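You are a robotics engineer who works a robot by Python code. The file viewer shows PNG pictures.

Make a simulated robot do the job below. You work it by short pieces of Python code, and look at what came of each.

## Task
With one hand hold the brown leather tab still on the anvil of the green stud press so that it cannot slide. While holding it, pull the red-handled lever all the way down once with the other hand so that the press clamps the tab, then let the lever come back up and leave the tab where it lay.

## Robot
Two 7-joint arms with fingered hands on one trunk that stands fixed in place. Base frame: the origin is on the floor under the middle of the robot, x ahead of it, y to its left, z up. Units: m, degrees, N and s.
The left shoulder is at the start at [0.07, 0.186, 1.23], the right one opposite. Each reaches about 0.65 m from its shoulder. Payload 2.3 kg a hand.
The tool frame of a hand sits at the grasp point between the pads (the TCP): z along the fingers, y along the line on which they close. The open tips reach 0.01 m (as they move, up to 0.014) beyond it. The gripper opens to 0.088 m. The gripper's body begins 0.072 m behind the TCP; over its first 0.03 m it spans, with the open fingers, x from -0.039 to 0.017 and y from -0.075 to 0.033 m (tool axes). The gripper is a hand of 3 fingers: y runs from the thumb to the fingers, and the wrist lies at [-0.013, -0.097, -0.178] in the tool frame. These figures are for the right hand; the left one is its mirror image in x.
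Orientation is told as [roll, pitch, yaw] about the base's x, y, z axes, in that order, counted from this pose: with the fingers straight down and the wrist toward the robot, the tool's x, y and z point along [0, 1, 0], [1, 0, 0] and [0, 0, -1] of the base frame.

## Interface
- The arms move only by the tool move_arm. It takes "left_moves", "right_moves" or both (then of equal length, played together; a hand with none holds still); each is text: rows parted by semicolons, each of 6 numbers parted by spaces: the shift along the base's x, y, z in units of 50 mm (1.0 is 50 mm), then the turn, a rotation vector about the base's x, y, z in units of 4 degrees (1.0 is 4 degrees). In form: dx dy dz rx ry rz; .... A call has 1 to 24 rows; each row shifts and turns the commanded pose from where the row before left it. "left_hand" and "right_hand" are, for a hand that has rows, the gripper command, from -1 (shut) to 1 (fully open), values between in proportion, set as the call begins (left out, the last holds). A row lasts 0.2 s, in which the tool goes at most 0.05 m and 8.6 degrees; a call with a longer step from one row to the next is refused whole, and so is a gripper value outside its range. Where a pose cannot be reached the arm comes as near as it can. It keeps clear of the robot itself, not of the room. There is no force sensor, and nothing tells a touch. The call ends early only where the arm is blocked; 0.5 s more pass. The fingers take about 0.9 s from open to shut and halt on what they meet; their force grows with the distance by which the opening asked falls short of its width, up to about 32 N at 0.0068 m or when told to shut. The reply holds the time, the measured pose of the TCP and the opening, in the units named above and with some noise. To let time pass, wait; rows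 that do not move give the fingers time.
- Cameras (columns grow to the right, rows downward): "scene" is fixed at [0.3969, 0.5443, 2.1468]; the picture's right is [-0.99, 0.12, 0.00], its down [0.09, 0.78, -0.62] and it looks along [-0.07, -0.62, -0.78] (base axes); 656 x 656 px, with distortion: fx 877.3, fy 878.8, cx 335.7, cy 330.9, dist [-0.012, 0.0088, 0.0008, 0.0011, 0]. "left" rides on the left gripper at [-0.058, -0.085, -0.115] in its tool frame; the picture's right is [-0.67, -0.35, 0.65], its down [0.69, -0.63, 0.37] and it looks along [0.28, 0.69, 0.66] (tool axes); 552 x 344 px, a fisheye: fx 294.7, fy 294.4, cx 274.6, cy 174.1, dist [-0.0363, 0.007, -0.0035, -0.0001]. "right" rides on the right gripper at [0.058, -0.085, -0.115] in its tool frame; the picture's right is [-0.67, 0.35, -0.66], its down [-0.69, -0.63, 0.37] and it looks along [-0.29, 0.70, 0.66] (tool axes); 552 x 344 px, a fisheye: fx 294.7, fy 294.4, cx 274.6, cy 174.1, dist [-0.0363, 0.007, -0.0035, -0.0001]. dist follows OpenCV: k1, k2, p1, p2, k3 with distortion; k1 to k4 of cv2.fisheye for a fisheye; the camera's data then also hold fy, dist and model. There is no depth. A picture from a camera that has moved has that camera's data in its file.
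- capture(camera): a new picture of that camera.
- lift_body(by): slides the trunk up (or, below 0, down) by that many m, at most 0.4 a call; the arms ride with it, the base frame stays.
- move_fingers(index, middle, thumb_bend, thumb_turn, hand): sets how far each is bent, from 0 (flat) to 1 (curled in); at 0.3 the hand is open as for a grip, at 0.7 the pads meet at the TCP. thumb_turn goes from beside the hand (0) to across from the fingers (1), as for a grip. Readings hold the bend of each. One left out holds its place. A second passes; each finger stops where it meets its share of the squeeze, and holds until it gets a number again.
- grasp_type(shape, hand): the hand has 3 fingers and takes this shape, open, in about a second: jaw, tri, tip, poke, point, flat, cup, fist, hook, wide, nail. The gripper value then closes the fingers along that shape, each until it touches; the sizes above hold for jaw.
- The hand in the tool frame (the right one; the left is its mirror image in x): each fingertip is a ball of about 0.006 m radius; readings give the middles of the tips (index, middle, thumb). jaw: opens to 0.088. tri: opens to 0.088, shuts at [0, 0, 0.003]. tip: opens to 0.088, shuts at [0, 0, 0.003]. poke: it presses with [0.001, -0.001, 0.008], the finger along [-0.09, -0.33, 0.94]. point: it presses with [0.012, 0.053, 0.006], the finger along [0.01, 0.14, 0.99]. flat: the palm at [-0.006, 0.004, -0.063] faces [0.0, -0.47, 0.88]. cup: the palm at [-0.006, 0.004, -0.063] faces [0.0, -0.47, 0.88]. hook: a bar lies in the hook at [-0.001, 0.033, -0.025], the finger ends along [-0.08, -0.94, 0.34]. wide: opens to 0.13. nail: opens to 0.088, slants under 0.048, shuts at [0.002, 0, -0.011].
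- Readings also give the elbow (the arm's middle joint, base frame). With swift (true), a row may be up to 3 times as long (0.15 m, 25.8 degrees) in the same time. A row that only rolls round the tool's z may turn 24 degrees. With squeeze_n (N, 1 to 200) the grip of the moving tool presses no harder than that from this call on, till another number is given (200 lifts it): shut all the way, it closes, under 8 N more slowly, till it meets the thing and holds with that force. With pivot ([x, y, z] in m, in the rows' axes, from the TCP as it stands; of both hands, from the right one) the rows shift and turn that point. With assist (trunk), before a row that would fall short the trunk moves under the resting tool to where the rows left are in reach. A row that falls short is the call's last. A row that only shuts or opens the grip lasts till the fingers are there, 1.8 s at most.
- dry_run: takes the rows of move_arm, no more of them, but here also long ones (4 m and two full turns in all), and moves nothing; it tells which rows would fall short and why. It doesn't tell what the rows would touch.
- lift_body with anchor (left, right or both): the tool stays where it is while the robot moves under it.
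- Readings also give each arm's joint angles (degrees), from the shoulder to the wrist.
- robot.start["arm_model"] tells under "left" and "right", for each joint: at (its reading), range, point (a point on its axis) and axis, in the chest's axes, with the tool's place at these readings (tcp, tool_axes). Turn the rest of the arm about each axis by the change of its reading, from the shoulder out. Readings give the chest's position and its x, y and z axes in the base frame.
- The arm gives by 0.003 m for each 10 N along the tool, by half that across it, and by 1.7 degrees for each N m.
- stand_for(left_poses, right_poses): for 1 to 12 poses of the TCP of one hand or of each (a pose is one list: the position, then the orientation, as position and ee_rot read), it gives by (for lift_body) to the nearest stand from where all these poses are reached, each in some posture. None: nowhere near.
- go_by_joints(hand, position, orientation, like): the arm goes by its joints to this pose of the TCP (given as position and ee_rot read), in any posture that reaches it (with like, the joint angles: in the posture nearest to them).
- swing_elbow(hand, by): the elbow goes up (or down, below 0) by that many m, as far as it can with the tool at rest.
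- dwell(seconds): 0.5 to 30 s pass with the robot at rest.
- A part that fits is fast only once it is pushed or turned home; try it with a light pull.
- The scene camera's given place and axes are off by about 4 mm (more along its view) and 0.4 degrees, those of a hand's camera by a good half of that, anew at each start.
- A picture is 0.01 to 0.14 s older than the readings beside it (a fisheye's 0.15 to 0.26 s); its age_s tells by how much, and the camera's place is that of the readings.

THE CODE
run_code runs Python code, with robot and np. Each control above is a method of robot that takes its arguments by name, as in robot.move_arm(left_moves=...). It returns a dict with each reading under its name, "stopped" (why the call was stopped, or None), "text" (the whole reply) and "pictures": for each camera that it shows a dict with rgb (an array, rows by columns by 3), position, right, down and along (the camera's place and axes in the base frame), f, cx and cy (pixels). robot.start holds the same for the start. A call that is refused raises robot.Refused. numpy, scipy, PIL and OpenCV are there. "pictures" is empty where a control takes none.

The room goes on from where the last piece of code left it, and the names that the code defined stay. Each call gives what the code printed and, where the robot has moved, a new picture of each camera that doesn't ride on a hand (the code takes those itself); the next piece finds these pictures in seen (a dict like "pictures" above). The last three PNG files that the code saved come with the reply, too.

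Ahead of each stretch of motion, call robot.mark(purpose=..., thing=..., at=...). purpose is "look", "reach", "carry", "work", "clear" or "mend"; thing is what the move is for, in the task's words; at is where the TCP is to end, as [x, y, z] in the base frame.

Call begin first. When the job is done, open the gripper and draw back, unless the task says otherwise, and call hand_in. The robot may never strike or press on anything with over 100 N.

Request:
begin()

```text
The code runs in /workdir/runs/start0.
time: 0.0
left_position: [0.3738, 0.0512, 1.3701]
left_ee_rot: [0.1, 0.0, 0.0]
left_opening: 0.0876
left_shape: jaw
left_bend: [0.3, 0.3, 0.3, 0.97]
left_fingertips: [[-0.0044, 0.0488, 0.0023], [0.009, 0.0506, 0.003], [-0.0002, -0.0503, 0.0006]]
left_joint angles: [153.7, 12.9, 78.8, 65.0, 115.4, 96.6, -128.9]
left_elbow: [0.1733, 0.216, 1.4335]
right_position: [0.3423, -0.3195, 1.4266]
right_ee_rot: [0.1, 0.1, -0.1]
right_opening: 0.0878
right_shape: jaw
right_bend: [0.3, 0.3, 0.3, 0.97]
right_fingertips: [[0.0043, 0.0488, 0.0022], [-0.0087, 0.05, 0.003], [0.0, -0.0499, 0.0018]]
right_joint angles: [157.0, 4.7, -84.8, 30.4, -112.4, 111.5, 141.9]
right_elbow: [0.1596, -0.2292, 1.4341]
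trunk travel left (down, up): [-0.788, 0.052]
chest position: [0.0038, -0.0009, 1.2309]
chest axes: [[1.0, 0.0, -0.0036], [0.0, 1.0, 0.0013], [0.0036, -0.0013, 1.0]]
at 0 s; pictures: scene
```

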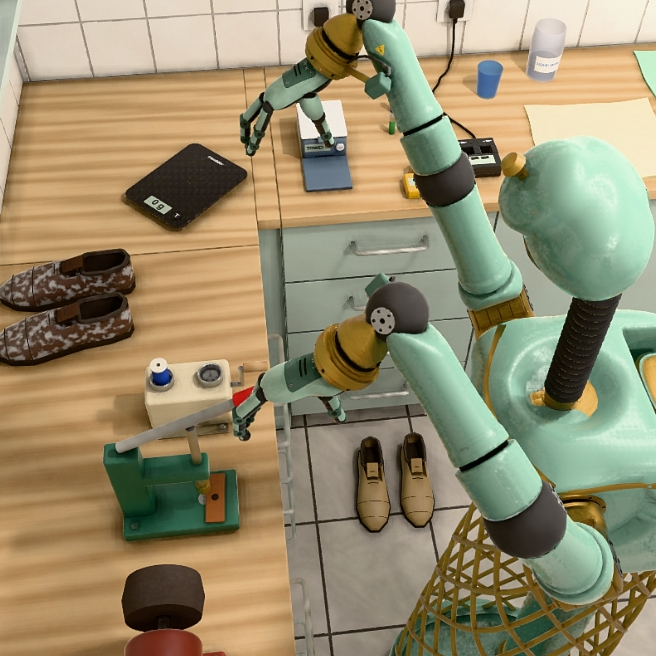

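```python
import numpy as np, cv2, json
from PIL import Image
print(robot.start.keys())
print(robot.start['arm_model'])
sc=robot.start['pictures']['scene']
print({k:v for k,v in sc.items() if k!='rgb'})
Image.fromarray(sc['rgb']).crop((80,330,300,560)).resize((1100,1150),Image.LANCZOS).save('a.png')
L=robot.capture(camera='left'); R=robot.capture(camera='right')
print(L.keys())
l=L['pictures']['left']; r=R['pictures']['right']
print({k:v for k,v in l.items() if k!='rgb'})
print({k:v for k,v in r.items() if k!='rgb'})
Image.fromarray(l['rgb']).resize((1104,688),Image.LANCZOS).save('l.png')
Image.fromarray(r['rgb']).resize((1104,688),Image.LANCZOS).save('r.png')
```

```text
dict_keys(['stopped', 'text', 'time', 'left_position', 'left_ee_rot', 'left_opening', 'left_shape', 'left_bend', 'left_fingertips', 'left_joint angles', 'left_elbow', 'right_position', 'right_ee_rot', 'right_opening', 'right_shape', 'right_bend', 'right_fingertips', 'right_joint angles', 'right_elbow', 'trunk travel left (down, up)', 'chest position', 'chest axes', 'pictures', 'arm_model'])
{'left': {'at': [153.68, 12.86, 78.79, 64.99, 115.44, 96.59, -128.94], 'range': [[-66.0, 170.0], [-23.0, 147.0], [-147.0, 147.0], [2.0, 144.0], [-164.0, 164.0], [-115.0, 115.0], [-172.0, 172.0]], 'point': [[0.0655, 0.1338, -0.0002], [0.0655, 0.1875, -0.0003], [0.095, 0.2029, 0.0598], [0.1699, 0.2166, 0.2025], [0.2051, 0.1785, 0.2516], [0.2663, 0.0676, 0.3192], [0.2997, 0.0675, 0.2755]], 'axis': [[0.0, -1.0, 0.0013], [-0.898, 0.0006, 0.4401], [-0.4291, -0.2236, -0.8752], [0.8618, 0.1888, -0.4708], [-0.4266, 0.772, -0.4712], [0.618, 0.6292, 0.4713], [-0.607, 0.001, 0.7947]], 'slides': [False, False, False, False, False, False, False], 'tcp': [0.3644, 0.0547, 0.1421], 'tool_axes': [[-0.0001, 1.0, -0.0013], [1.0, 0.0001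, 0.0066], [0.0066, -0.0013, -1.0]]}, 'right': {'at': [156.98, 4.74, -84.77, 30.39, -112.39, 111.53, 141.93], 'range': [[-66.0, 170.0], [-23.0, 147.0], [-147.0, 147.0], [2.0, 144.0], [-164.0, 164.0], [-115.0, 115.0], [-172.0, 172.0]], 'point': [[0.0655, -0.1306, 0.0001], [0.0655, -0.1844, 0.0002], [0.092, -0.19, 0.0633], [0.1551, -0.2259, 0.2079], [0.1829, -0.2458, 0.2706], [0.2345, -0.328, 0.3764], [0.2679, -0.3281, 0.3327]], 'axis': [[0.0, -1.0, 0.0013], [0.9218, -0.0005, -0.3876], [0.3863, -0.0814, 0.9188], [0.9209, 0.0903, -0.3792], [0.3596, -0.5724, 0.7369], [0.4899, 0.7879, 0.373], [0.6068, -0.001, -0.7948]], 'slides': [False, False, False, False, False, False, False], 'tcp': [0.3325, -0.3156, 0.1992], 'tool_axes': [[-0.0002, 1.0, -0.0015], [1.0, 0.0002, 0.0063], [0.0063, -0.0015, -1.0]]}}
{'position': array([0.3969, 0.5443, 2.1468]), 'right': array([-0.993 ,  0.1183,  0.    ]), 'down': array([ 0.0928,  0.7785, -0.6207]), 'along': array([-0.0734, -0.6164, -0.784 ]), 'f': 877.3, 'cx': 335.7, 'cy': 330.9, 'fy': 878.8, 'dist': array([-0.012 ,  0.0088,  0.0008,  0.0011,  0.    ]), 'model': 'radial', 'age_s': 0.04}
dict_keys(['stopped', 'text', 'taken', 'pictures'])
{'position': array([ 0.29  , -0.0069,  1.4852]), 'right': array([-0.3484, -0.6701, -0.6555]), 'down': array([-0.63  ,  0.6852, -0.3656]), 'along': array([ 0.6941,  0.2855, -0.6608]), 'f': 294.7, 'cx': 274.6, 'cy': 174.1, 'fy': 294.4, 'dist': array([-0.0363,  0.007 , -0.0035, -0.0001]), 'model': 'fisheye', 'age_s': 0.221}
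{'position': array([ 0.2568, -0.2606,  1.5402]), 'right': array([ 0.3482, -0.6701,  0.6555]), 'down': array([-0.629 , -0.6856, -0.3666]), 'along': array([ 0.6951, -0.2846, -0.6602]), 'f': 294.7, 'cx': 274.6, 'cy': 174.1, 'fy': 294.4, 'dist': array([-0.0363,  0.007 , -0.0035, -0.0001]), 'model': 'fisheye', 'age_s': 0.246}
at 0 s; pictures: a.png, l.png, r.png
```

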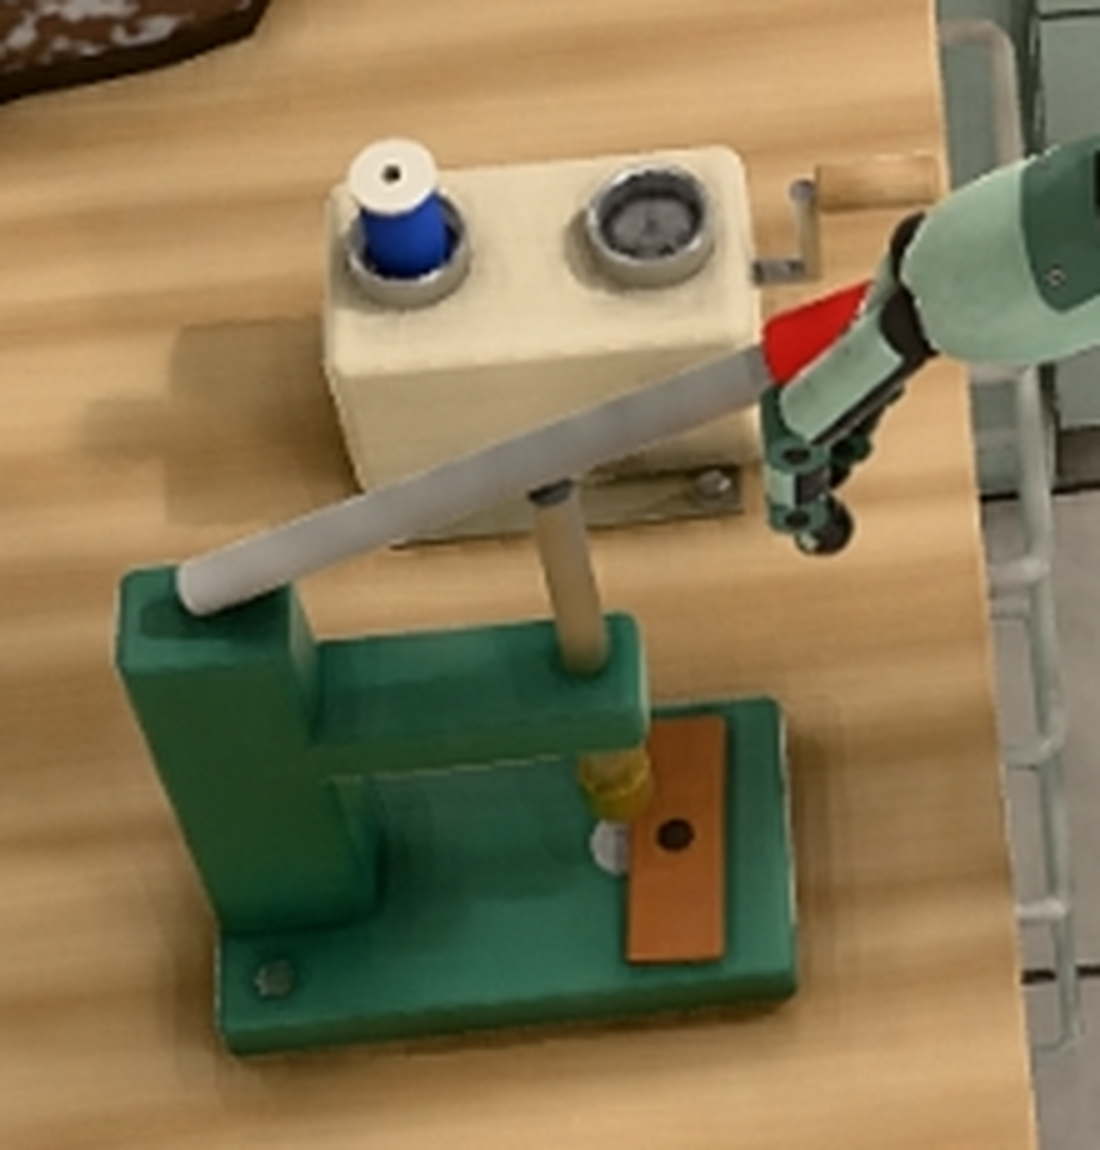

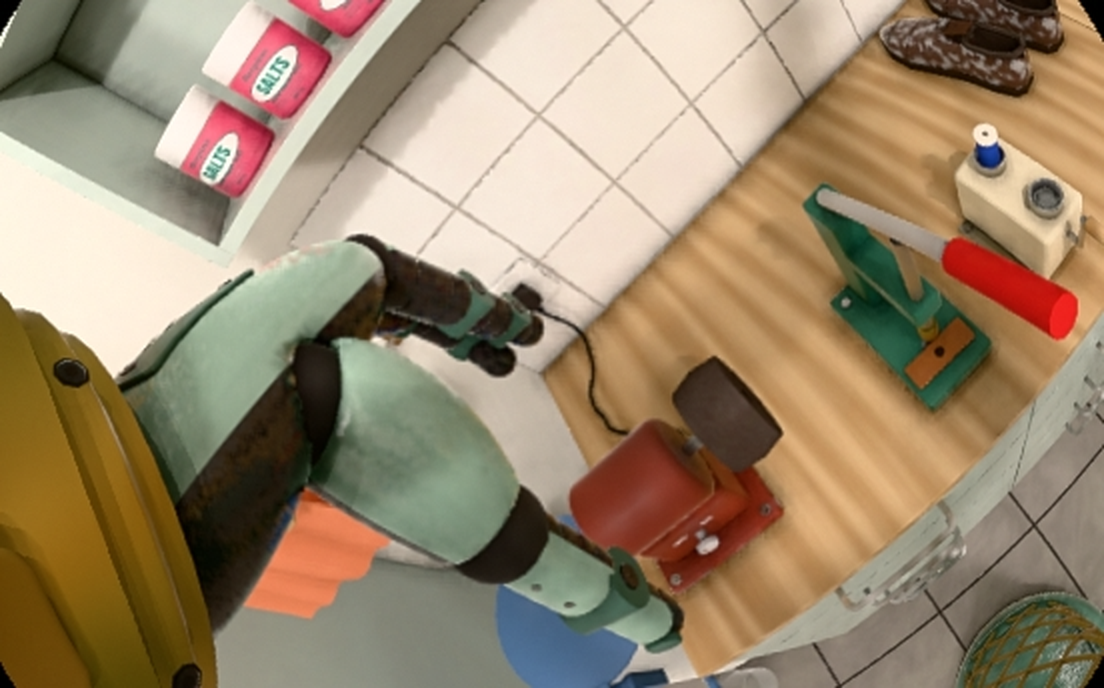

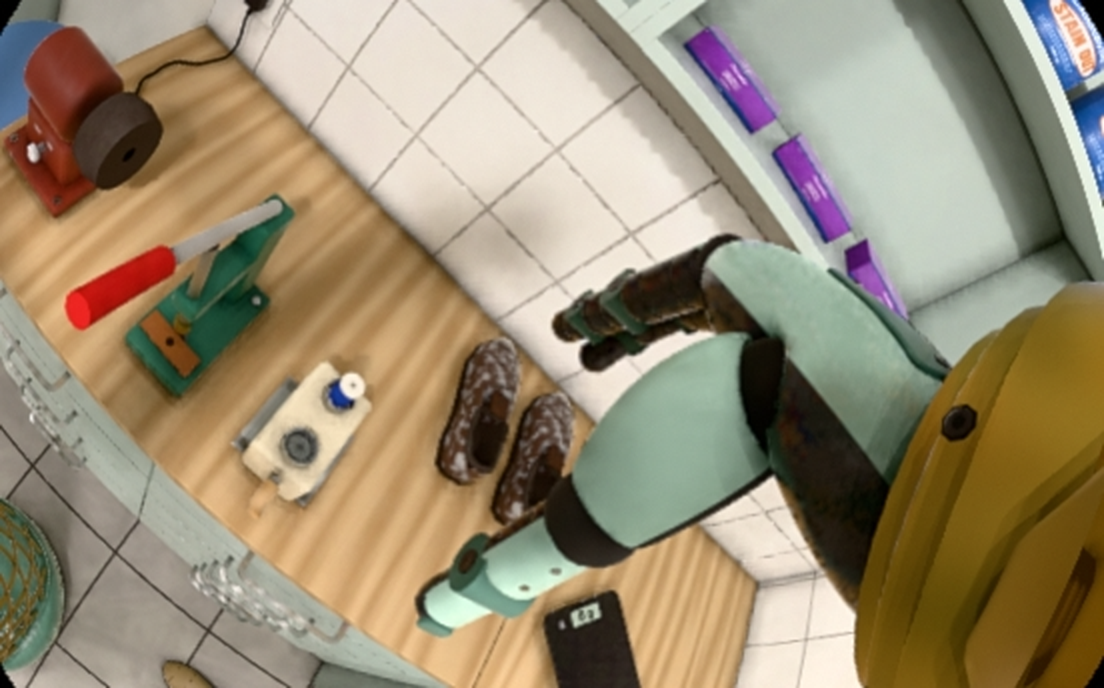

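```python
def ray(c,u,v):
    K=np.array([[c['f'],0,c['cx']],[0,c['fy'],c['cy']],[0,0,1.]])
    p=np.array([[[u,v]]],float)
    if c['model']=='fisheye':
        x,y=cv2.fisheye.undistortPoints(p,K,np.array(c['dist'],float).reshape(4,1))[0,0]
    else:
        x,y=cv2.undistortPoints(p,K,np.array(c['dist'],float))[0,0]
    d=x*np.array(c['right'])+y*np.array(c['down'])+np.array(c['along'])
    return np.array(c['position']),d/np.linalg.norm(d)
def proj(c,P):
    P=np.atleast_2d(np.array(P,float))-np.array(c['position'])
    Q=np.stack([P@c['right'],P@c['down'],P@c['along']],1)
    K=np.array([[c['f'],0,c['cx']],[0,c['fy'],c['cy']],[0,0,1.]])
    if c['model']=='fisheye':
        r=np.hypot(Q[:,0],Q[:,1]); th=np.arctan2(r,Q[:,2]); k=c['dist']
        thd=th*(1+k[0]*th**2+k[1]*th**4+k[2]*th**6+k[3]*th**8)
        return np.stack([c['f']*thd*Q[:,0]/r+c['cx'],c['fy']*thd*Q[:,1]/r+c['cy']],1)
    return cv2.projectPoints(Q.reshape(-1,1,3),np.zeros(3),np.zeros(3),K,np.array(c['dist'],float))[0].reshape(-1,2)
def tri(obs):
    A=np.zeros((3,3));b=np.zeros(3);rs=[]
    for c,u,v in obs:
        o,d=ray(c,u,v);M=np.eye(3)-np.outer(d,d);A+=M;b+=M@o;rs.append((o,M))
    P=np.linalg.solve(A,b)
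    return P,[round(float(np.linalg.norm(M@(P-o))),4) for o,M in rs]
def onz(c,u,v,z):
    o,d=ray(c,u,v);return o+d*(z-o[2])/d[2]
def zoom(c,box,s,name,pts=None,step=10):
    im=Image.fromarray(c['rgb']).crop(box); im=im.resize((im.width*s,im.height*s),Image.BICUBIC)
    a=np.array(im).copy()
    for x in range((box[0]//step+1)*step,box[2],step):
        X=int((x-box[0]+.5)*s); cv2.line(a,(X,0),(X,8),(0,0,255),1); cv2.putText(a,str(x),(X-12,20),0,.4,(0,0,255),1)
    for y in range((box[1]//step+1)*step,box[3],step):
        Y=int((y-box[1]+.5)*s); cv2.line(a,(0,Y),(8,Y),(0,0,255),1); cv2.putText(a,str(y),(10,Y+4),0,.4,(0,0,255),1)
    if pts is not None:
        for u,v in proj(c,pts):
            cv2.circle(a,(int((u-box[0]+.5)*s),int((v-box[1]+.5)*s)),3,(0,255,255),-1)
    Image.fromarray(a).save(name)
l0,r0,s0=l,r,sc
zoom(l,(390,80,550,215),8,'l.png'); zoom(r,(20,85,160,210),8,'r.png'); zoom(sc,(95,380,265,550),7,'a.png')
```

```text
at 0 s; pictures: l.png, r.png, a.png
```

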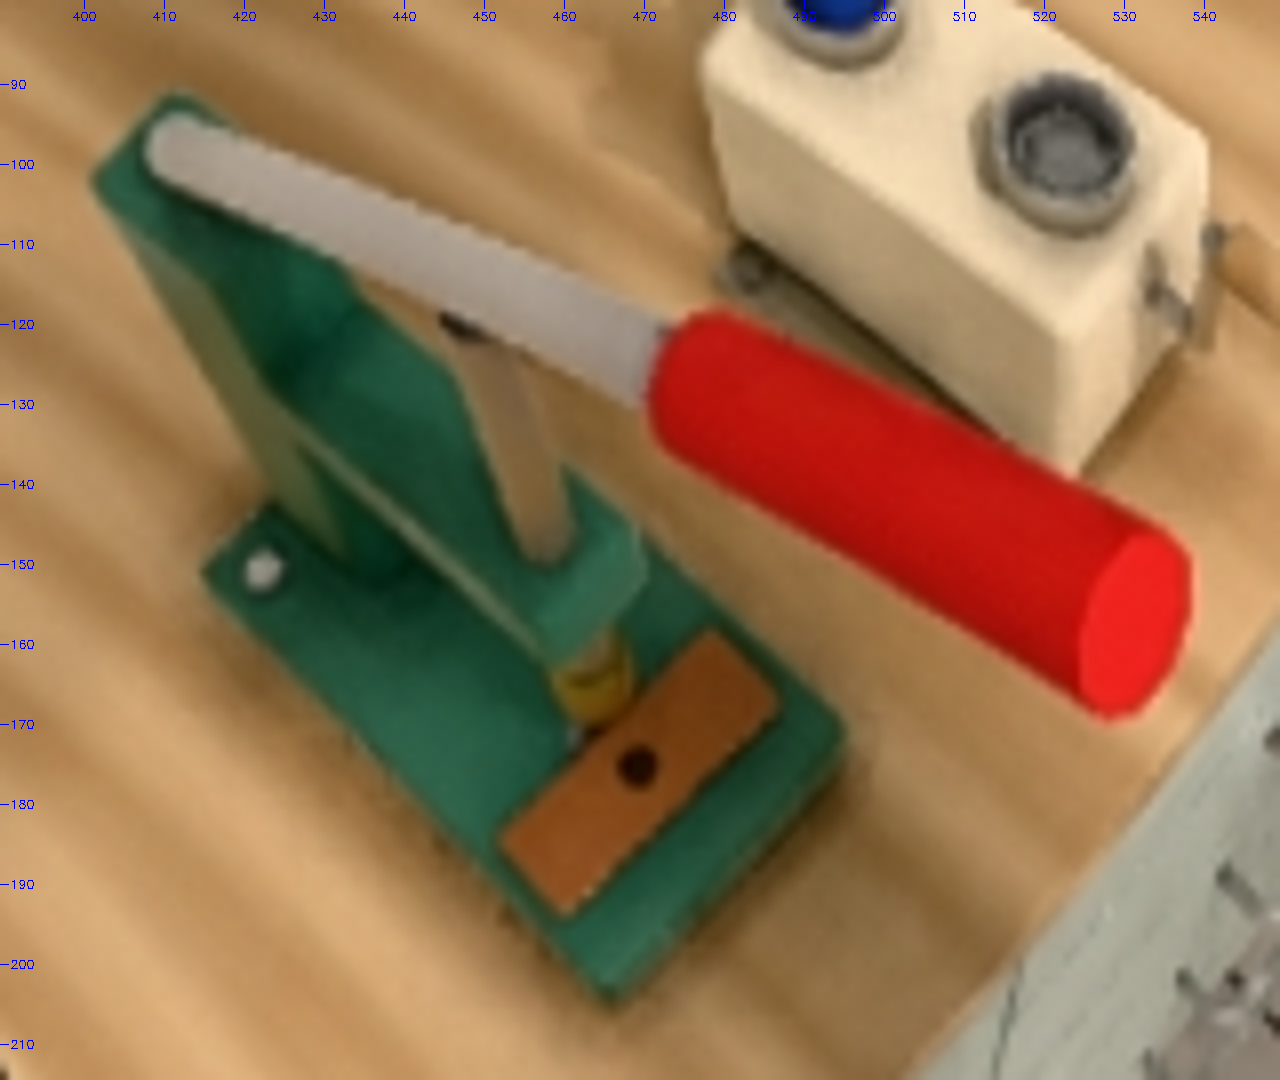

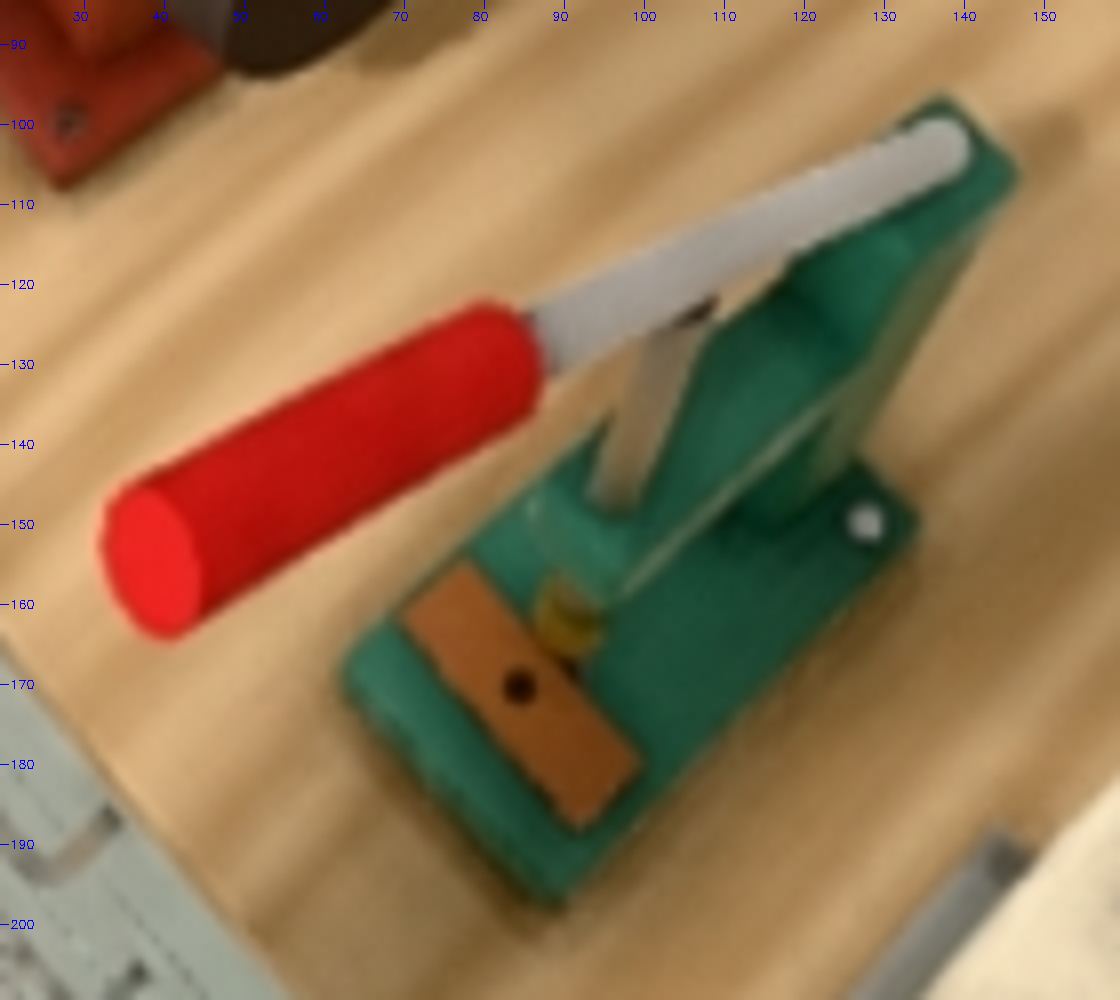

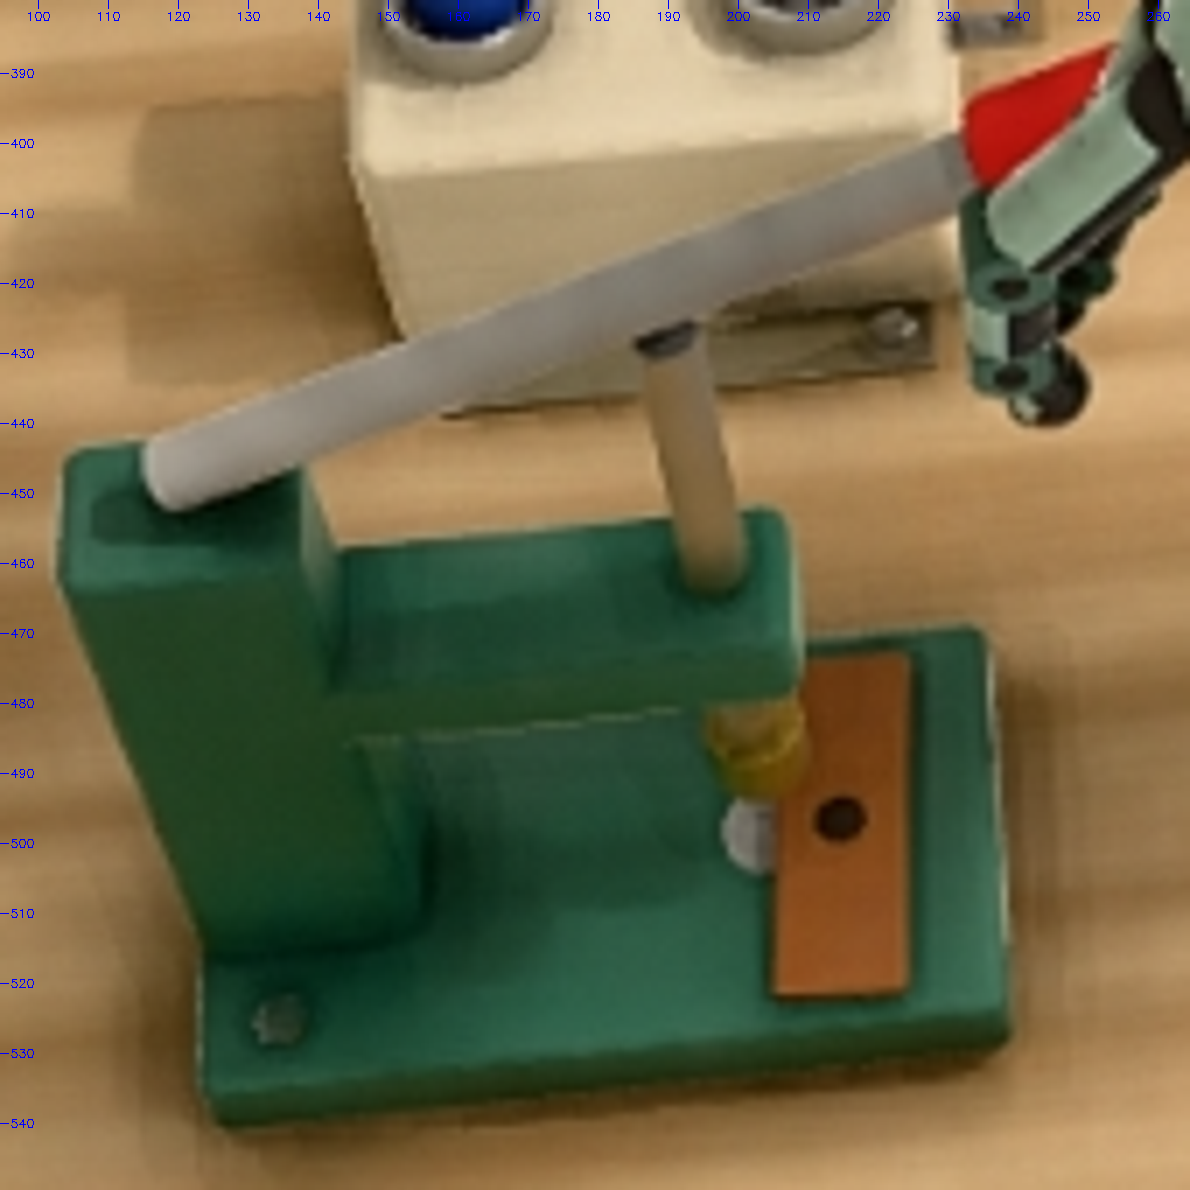

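```python
def Lp(X,Y): return (l0,390+X/8-.5,80+Y/8-.5)
def Rp(X,Y): return (r0,20+X/8-.5,85+Y/8-.5)
def Sp(X,Y): return (s0,95+X/7-.5,380+Y/7-.5)
F={'dot':[Lp(637,765),Rp(519,686),Sp(840,818)],
'tabFL':[Lp(497,838),Rp(467,560),Sp(773,993)],
'tabNL':[Lp(565,917),Rp(399,612),Sp(909,991)],
'tabNR':[Lp(781,703),Rp(578,830),Sp(909,653)],
'tabFR':[Lp(712,628),Rp(643,765)],
'hend':[Lp(1135,622),Rp(150,562)],
'hstart':[Lp(705,388),Rp(497,362),Sp(985,150)],
'baseNL':[Lp(610,990),Rp(345,668),Sp(1008,1010)],
'baseNR':[Lp(845,735),Rp(553,900),Sp(985,628)],
'baseFL':[Lp(203,572),Sp(203,1093)],
'bolt':[Lp(263,568),Sp(280,1018)],
'piv':[Lp(172,147),Rp(942,143),Sp(172,477)],
'ramtop':[Lp(470,322),Rp(690,312),Sp(668,338)],
'ramentry':[Lp(543,545),Rp(612,497),Sp(713,572)],
'die':[Lp(595,695),Rp(570,628),Sp(760,765)],
'armNL':[Lp(545,620),Rp(530,490),Sp(800,650)],
}
P={}
for k,o in F.items():
    P[k],e=tri(o); print(k,P[k].round(4),e, tri(o[:2])[0].round(4))
```

```text
dot [ 0.5032 -0.1286  0.8936] [0.005, 0.0033, 0.0074] [ 0.4972 -0.1274  0.8996]
tabFL [ 0.5195 -0.0884  0.8902] [0.0052, 0.0033, 0.0078] [ 0.5137 -0.0874  0.895 ]
tabNL [ 0.4901 -0.0862  0.8911] [0.0059, 0.0025, 0.0067] [ 0.4841 -0.0858  0.8986]
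tabNR [ 0.4861 -0.1703  0.8905] [0.0056, 0.0027, 0.0076] [ 0.4812 -0.1687  0.8941]
tabFR [ 0.5089 -0.1697  0.8974] [0.0019, 0.0019] [ 0.5089 -0.1697  0.8974]
hend [ 0.3542 -0.1306  1.1909] [0.0012, 0.0012] [ 0.3542 -0.1306  1.1909]
hstart [ 0.4476 -0.1317  1.1475] [0.0048, 0.0033, 0.0076] [ 0.4434 -0.13    1.1485]
baseNL [ 0.4692 -0.0839  0.881 ] [0.0054, 0.002, 0.0066] [ 0.4646 -0.0832  0.8854]
baseNR [ 0.4682 -0.1782  0.8844] [0.0056, 0.0031, 0.0082] [ 0.4631 -0.1764  0.8878]
baseFL [ 0.6528 -0.0882  0.8707] [0.005, 0.005] [ 0.6528 -0.0882  0.8707]
bolt [ 0.6347 -0.1007  0.8783] [0.005, 0.005] [ 0.6347 -0.1007  0.8783]
piv [ 0.6229 -0.1302  1.0621] [0.0028, 0.0037, 0.0057] [ 0.6165 -0.1288  1.0662]
ramtop [ 0.5181 -0.1322  1.0916] [0.0032, 0.003, 0.0061] [ 0.515  -0.1306  1.0917]
ramentry [ 0.5184 -0.1308  0.9993] [0.0046, 0.004, 0.0084] [ 0.5142 -0.1288  0.9995]
die [ 0.5183 -0.131   0.9152] [0.0059, 0.0027, 0.0081] [ 0.5135 -0.1293  0.9174]
armNL [ 0.5031 -0.1147  0.9979] [0.0024, 0.004, 0.0048] [ 0.497  -0.1144  1.0059]
at 0 s; pictures: none, as the robot has not moved
```

```python
from scipy.spatial.transform import Rotation as Rot
R0=np.array([[0,1,0],[1,0,0],[0,0,-1.]]).T
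def Rtool(rpy): return Rot.from_euler('xyz',rpy,degrees=True).as_matrix()@R0
def rpy_of(Rm): return Rot.from_matrix(Rm@R0.T).as_euler('xyz',degrees=True)
def tips(st,h): return np.array(st[h+'_position'])+np.array(st[h+'_fingertips'])@Rtool(st[h+'_ee_rot']).T
st=robot.start
tl,tr=tips(st,'left'),tips(st,'right')
print(tl,tr)
zoom(s0,(220,290,420,460),6,'a.png',tl)
zoom(s0,(225,10,425,180),6,'b.png',tr)
zoom(l0,(160,100,380,344),4,'l.png',tl)
```

```text
[[0.4226     0.04680402 1.36779232]
 [0.4244     0.06020522 1.36711571]
 [0.3235     0.05100105 1.36949965]] [[ 0.39110354 -0.31528134  1.42432234]
 [ 0.39227941 -0.32828199  1.42349756]
 [ 0.29239702 -0.31940976  1.4248871 ]]
at 0 s; pictures: a.png, b.png, l.png
```

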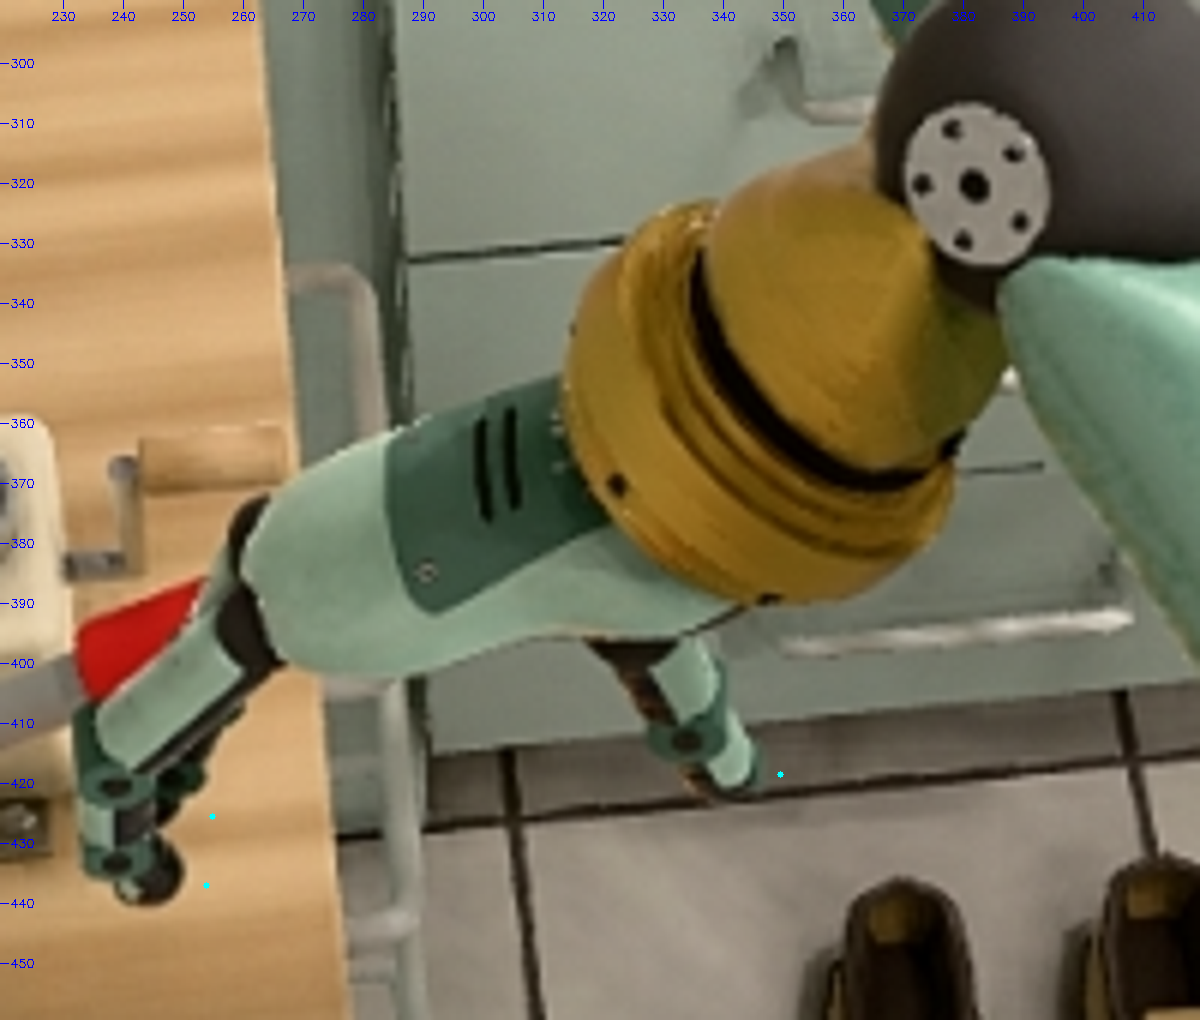

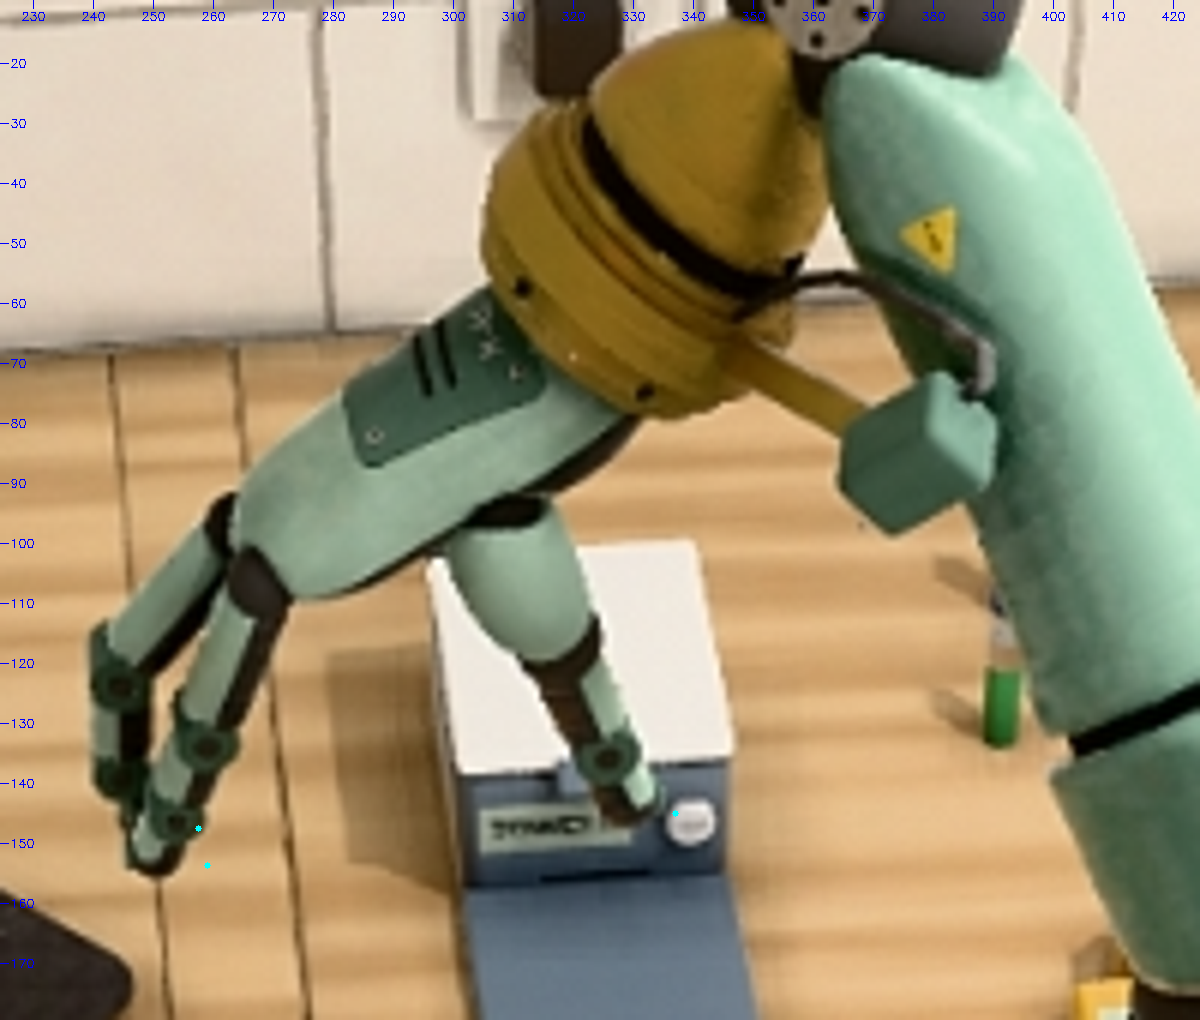

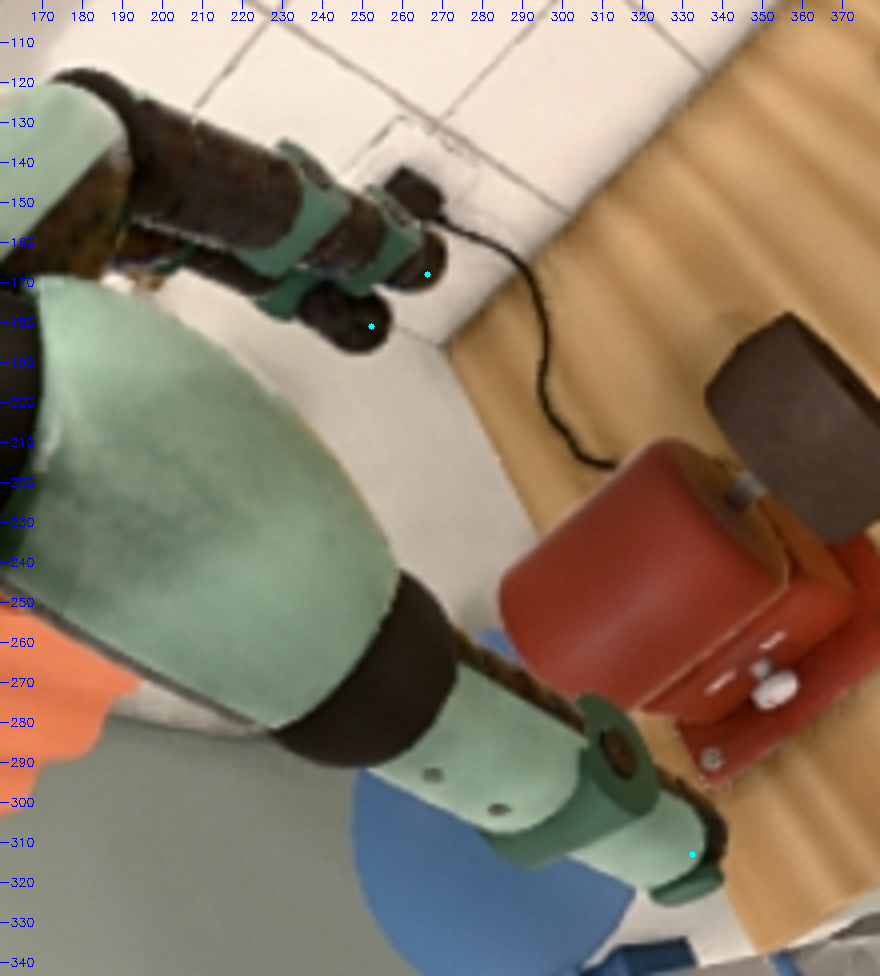

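```python
from scipy.optimize import least_squares
zoom(r0,(260,130,380,200),8,'r.png',tr)
zoom(l0,(270,30,552,310),4,'l.png')
zoom(r0,(0,0,200,270),4,'b.png')
```

```text
at 0 s; pictures: r.png, l.png, b.png
```

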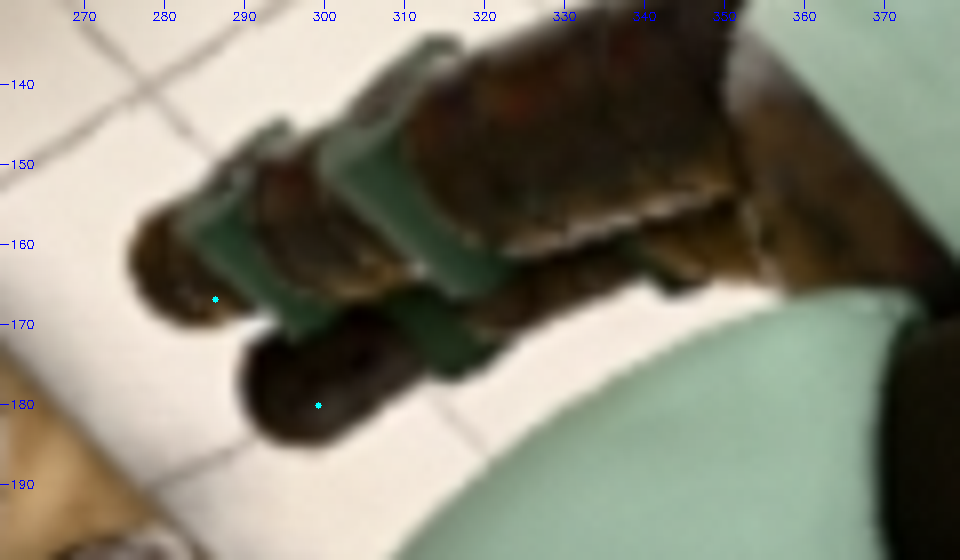

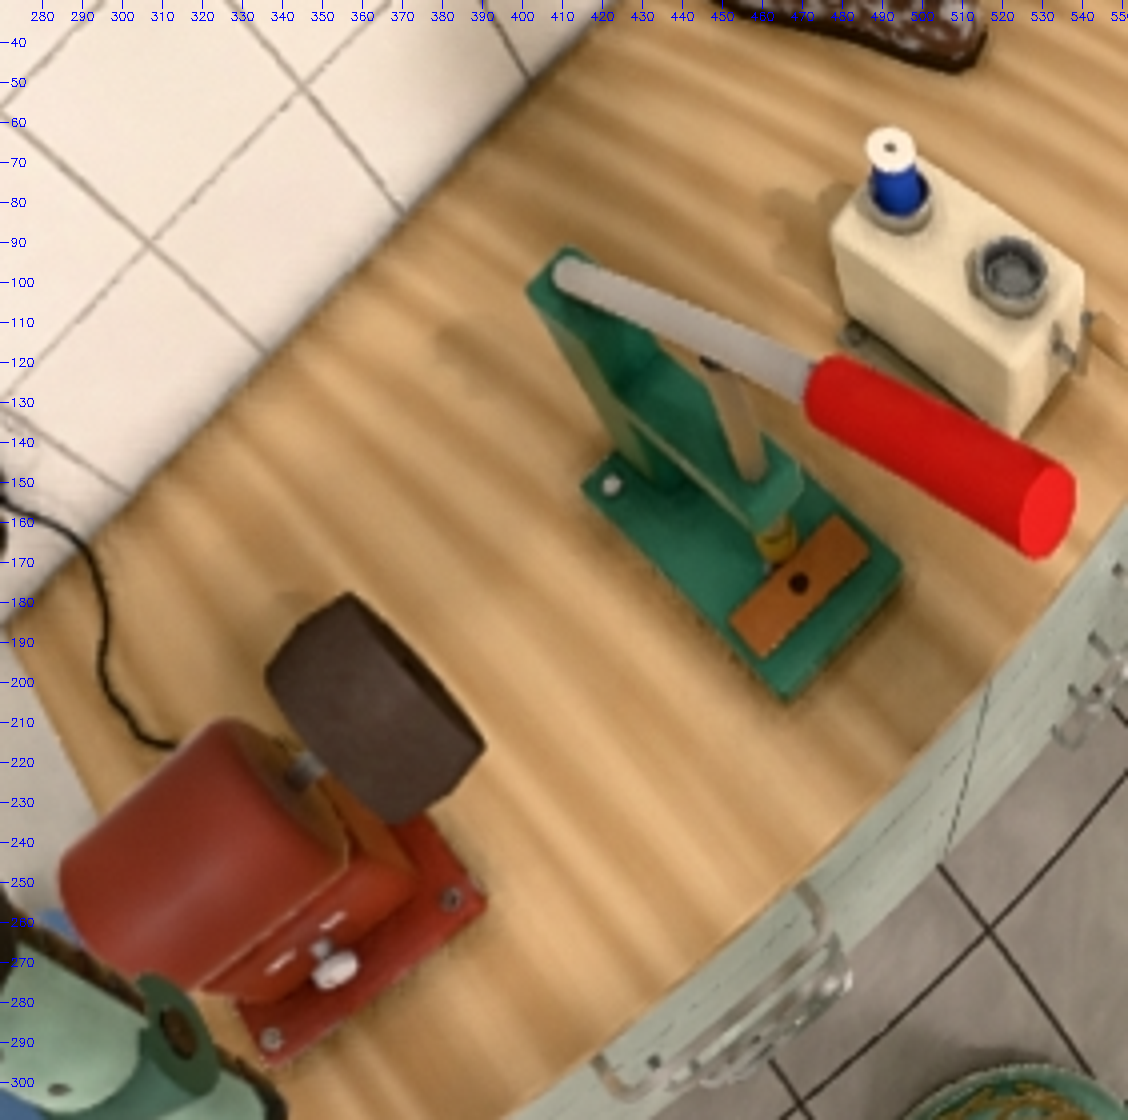

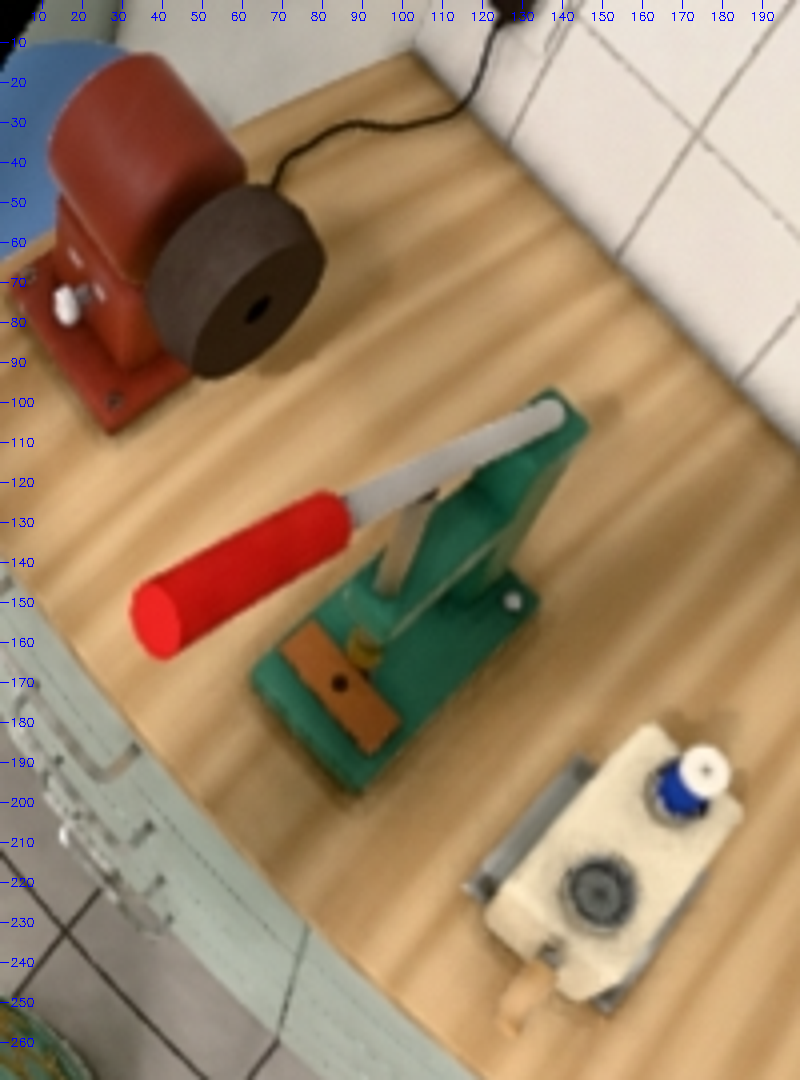

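```python
def L4(X,Y): return (l0,270+X/4-.5,30+Y/4-.5)
def R4(X,Y): return (r0,X/4-.5,Y/4-.5)
F.update({'bobbin':[L4(890,147),R4(706,770),(s0,80+392/5-.5,330+174/5-.5)],
'cup':[L4(1010,272),R4(600,893),(s0,80+650/5-.5,330+224/5-.5)],
'gbolt':[L4(452,898),R4(114,401)],'gbolt2':[L4(272,1040),R4(29,277)],'gknob':[L4(335,968),R4(67,305)],
'corner':[(l0,270.5,186),R4(412,52)]})
for k in ['hstart','armNL','ramtop','die','ramentry']: pass
loose={'hstart':3,'armNL':4,'ramtop':2,'die':2,'ramentry':2,'baseNL':1.5,'baseNR':1.5,'baseFL':1.5,'piv':1.5,'cup':1,'corner':1.5}
known=[('scene',tl[1],244.5,434.8,1.),('scene',tl[2],339.8,417.5,1.5),('scene',tr[0],250.3,151.2,1.),('scene',tr[2],328.7,142.3,1.5),
('left',tl[0],263.3,164.5,1.),('left',tl[1],248.8,179.5,1.),('right',tr[0],283.6,162.3,1.),('right',tr[1],297.3,177.3,1.)]
for c,n in((s0,'scene'),(l0,'left'),(r0,'right')): c['name']=n
def corr(c,p):
    M=np.array([c['right'],c['down'],c['along']]).T
    M2=M@Rot.from_rotvec(np.radians(p[3:])).as_matrix()
    d=dict(c); d['position']=np.array(c['position'])+M@p[:3]; d['right'],d['down'],d['along']=M2.T
    return d
names=['scene','left','right']; cam0={'scene':s0,'left':l0,'right':r0}
sig=np.array([.003,.003,.006,.35,.35,.35]+[.002,.002,.002,.2,.2,.2]*2)
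def BA(F,known):
    keys=list(F); x0=np.r_[np.zeros(18),np.concatenate([tri(F[k])[0] for k in keys])]
    def res(x):
        cp={n:x[6*i:6*i+6] for i,n in enumerate(names)}; out=list(x[:18]/sig)
        for i,k in enumerate(keys):
            for c,u,v in F[k]:
                out+=list((proj(corr(c,cp[c['name']]),x[18+3*i:21+3*i])[0]-[u,v])/(.5*loose.get(k,1)))
        for n,Pk,u,v,s in known:
            c=cam0[n] if isinstance(n,str) else n
            out+=list((proj(corr(c,cp[c['name']]),Pk)[0]-[u,v])/s)
        return np.array(out)
    s=least_squares(res,x0,x_scale=np.r_[sig,np.ones(len(x0)-18)*.002],loss='soft_l1')
    cov=np.linalg.inv(s.jac.T@s.jac); sd=np.sqrt(np.diag(cov))
    cp={n:s.x[6*i:6*i+6] for i,n in enumerate(names)}
    Pp={k:s.x[18+3*i:21+3*i] for i,k in enumerate(keys)}
    for i,k in enumerate(keys): print(k,Pp[k].round(4),sd[18+3*i:21+3*i].round(4))
    print({n:v.round(4) for n,v in cp.items()},s.cost)
    return cp,Pp
cp,P=BA(F,known)
sC,lC,rC=[corr(cam0[n],cp[n]) for n in names]
```

```text
dot [ 0.497  -0.1278  0.8925] [0.0019 0.0016 0.004 ]
tabFL [ 0.5133 -0.0877  0.8894] [0.002  0.0015 0.0039]
tabNL [ 0.484  -0.0853  0.8893] [0.0019 0.0017 0.0044]
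tabNR [ 0.4798 -0.1695  0.8895] [0.0019 0.0017 0.0041]
tabFR [ 0.5083 -0.1705  0.8912] [0.0027 0.0017 0.0056]
hend [ 0.3525 -0.1306  1.1882] [0.0014 0.0011 0.0023]
hstart [ 0.4419 -0.1307  1.1471] [0.002  0.0019 0.0037]
baseNL [ 0.463  -0.083   0.8793] [0.002  0.0017 0.0046]
baseNR [ 0.4621 -0.1775  0.8829] [0.0021 0.002  0.0047]
baseFL [ 0.6407 -0.083   0.8808] [0.0028 0.0023 0.0054]
bolt [ 0.6226 -0.0951  0.8888] [0.0024 0.0018 0.0044]
piv [ 0.6151 -0.1289  1.0637] [0.0021 0.0015 0.003 ]
ramtop [ 0.5113 -0.1311  1.0924] [0.0019 0.0017 0.0032]
ramentry [ 0.5121 -0.13    0.9996] [0.0022 0.002  0.0045]
die [ 0.512  -0.1302  0.9151] [0.0023 0.002  0.0049]
armNL [ 0.4967 -0.1135  0.9971] [0.0032 0.003  0.0066]
bobbin [ 0.5701 -0.3185  0.9981] [0.0021 0.002  0.0035]
cup [ 0.4917 -0.3185  0.9581] [0.0019 0.0021 0.0039]
gbolt [0.5043 0.1217 0.8845] [0.0033 0.0027 0.0081]
gbolt2 [0.5063 0.2565 0.8783] [0.004  0.0053 0.0103]
gknob [0.5042 0.1886 0.9151] [0.0036 0.0037 0.0086]
corner [0.9141 0.2928 0.8642] [0.015  0.0091 0.0153]
{'scene': array([ 0.0029,  0.0006,  0.0016, -0.1089,  0.4093, -0.0402]), 'left': array([ 0.0021,  0.0012,  0.0009, -0.0125, -0.045 , -0.0393]), 'right': array([ 0.0016,  0.002 , -0.0029, -0.1184, -0.1276, -0.094 ])} 13.13499293011051
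at 0 s; pictures: none, as the robot has not moved
```

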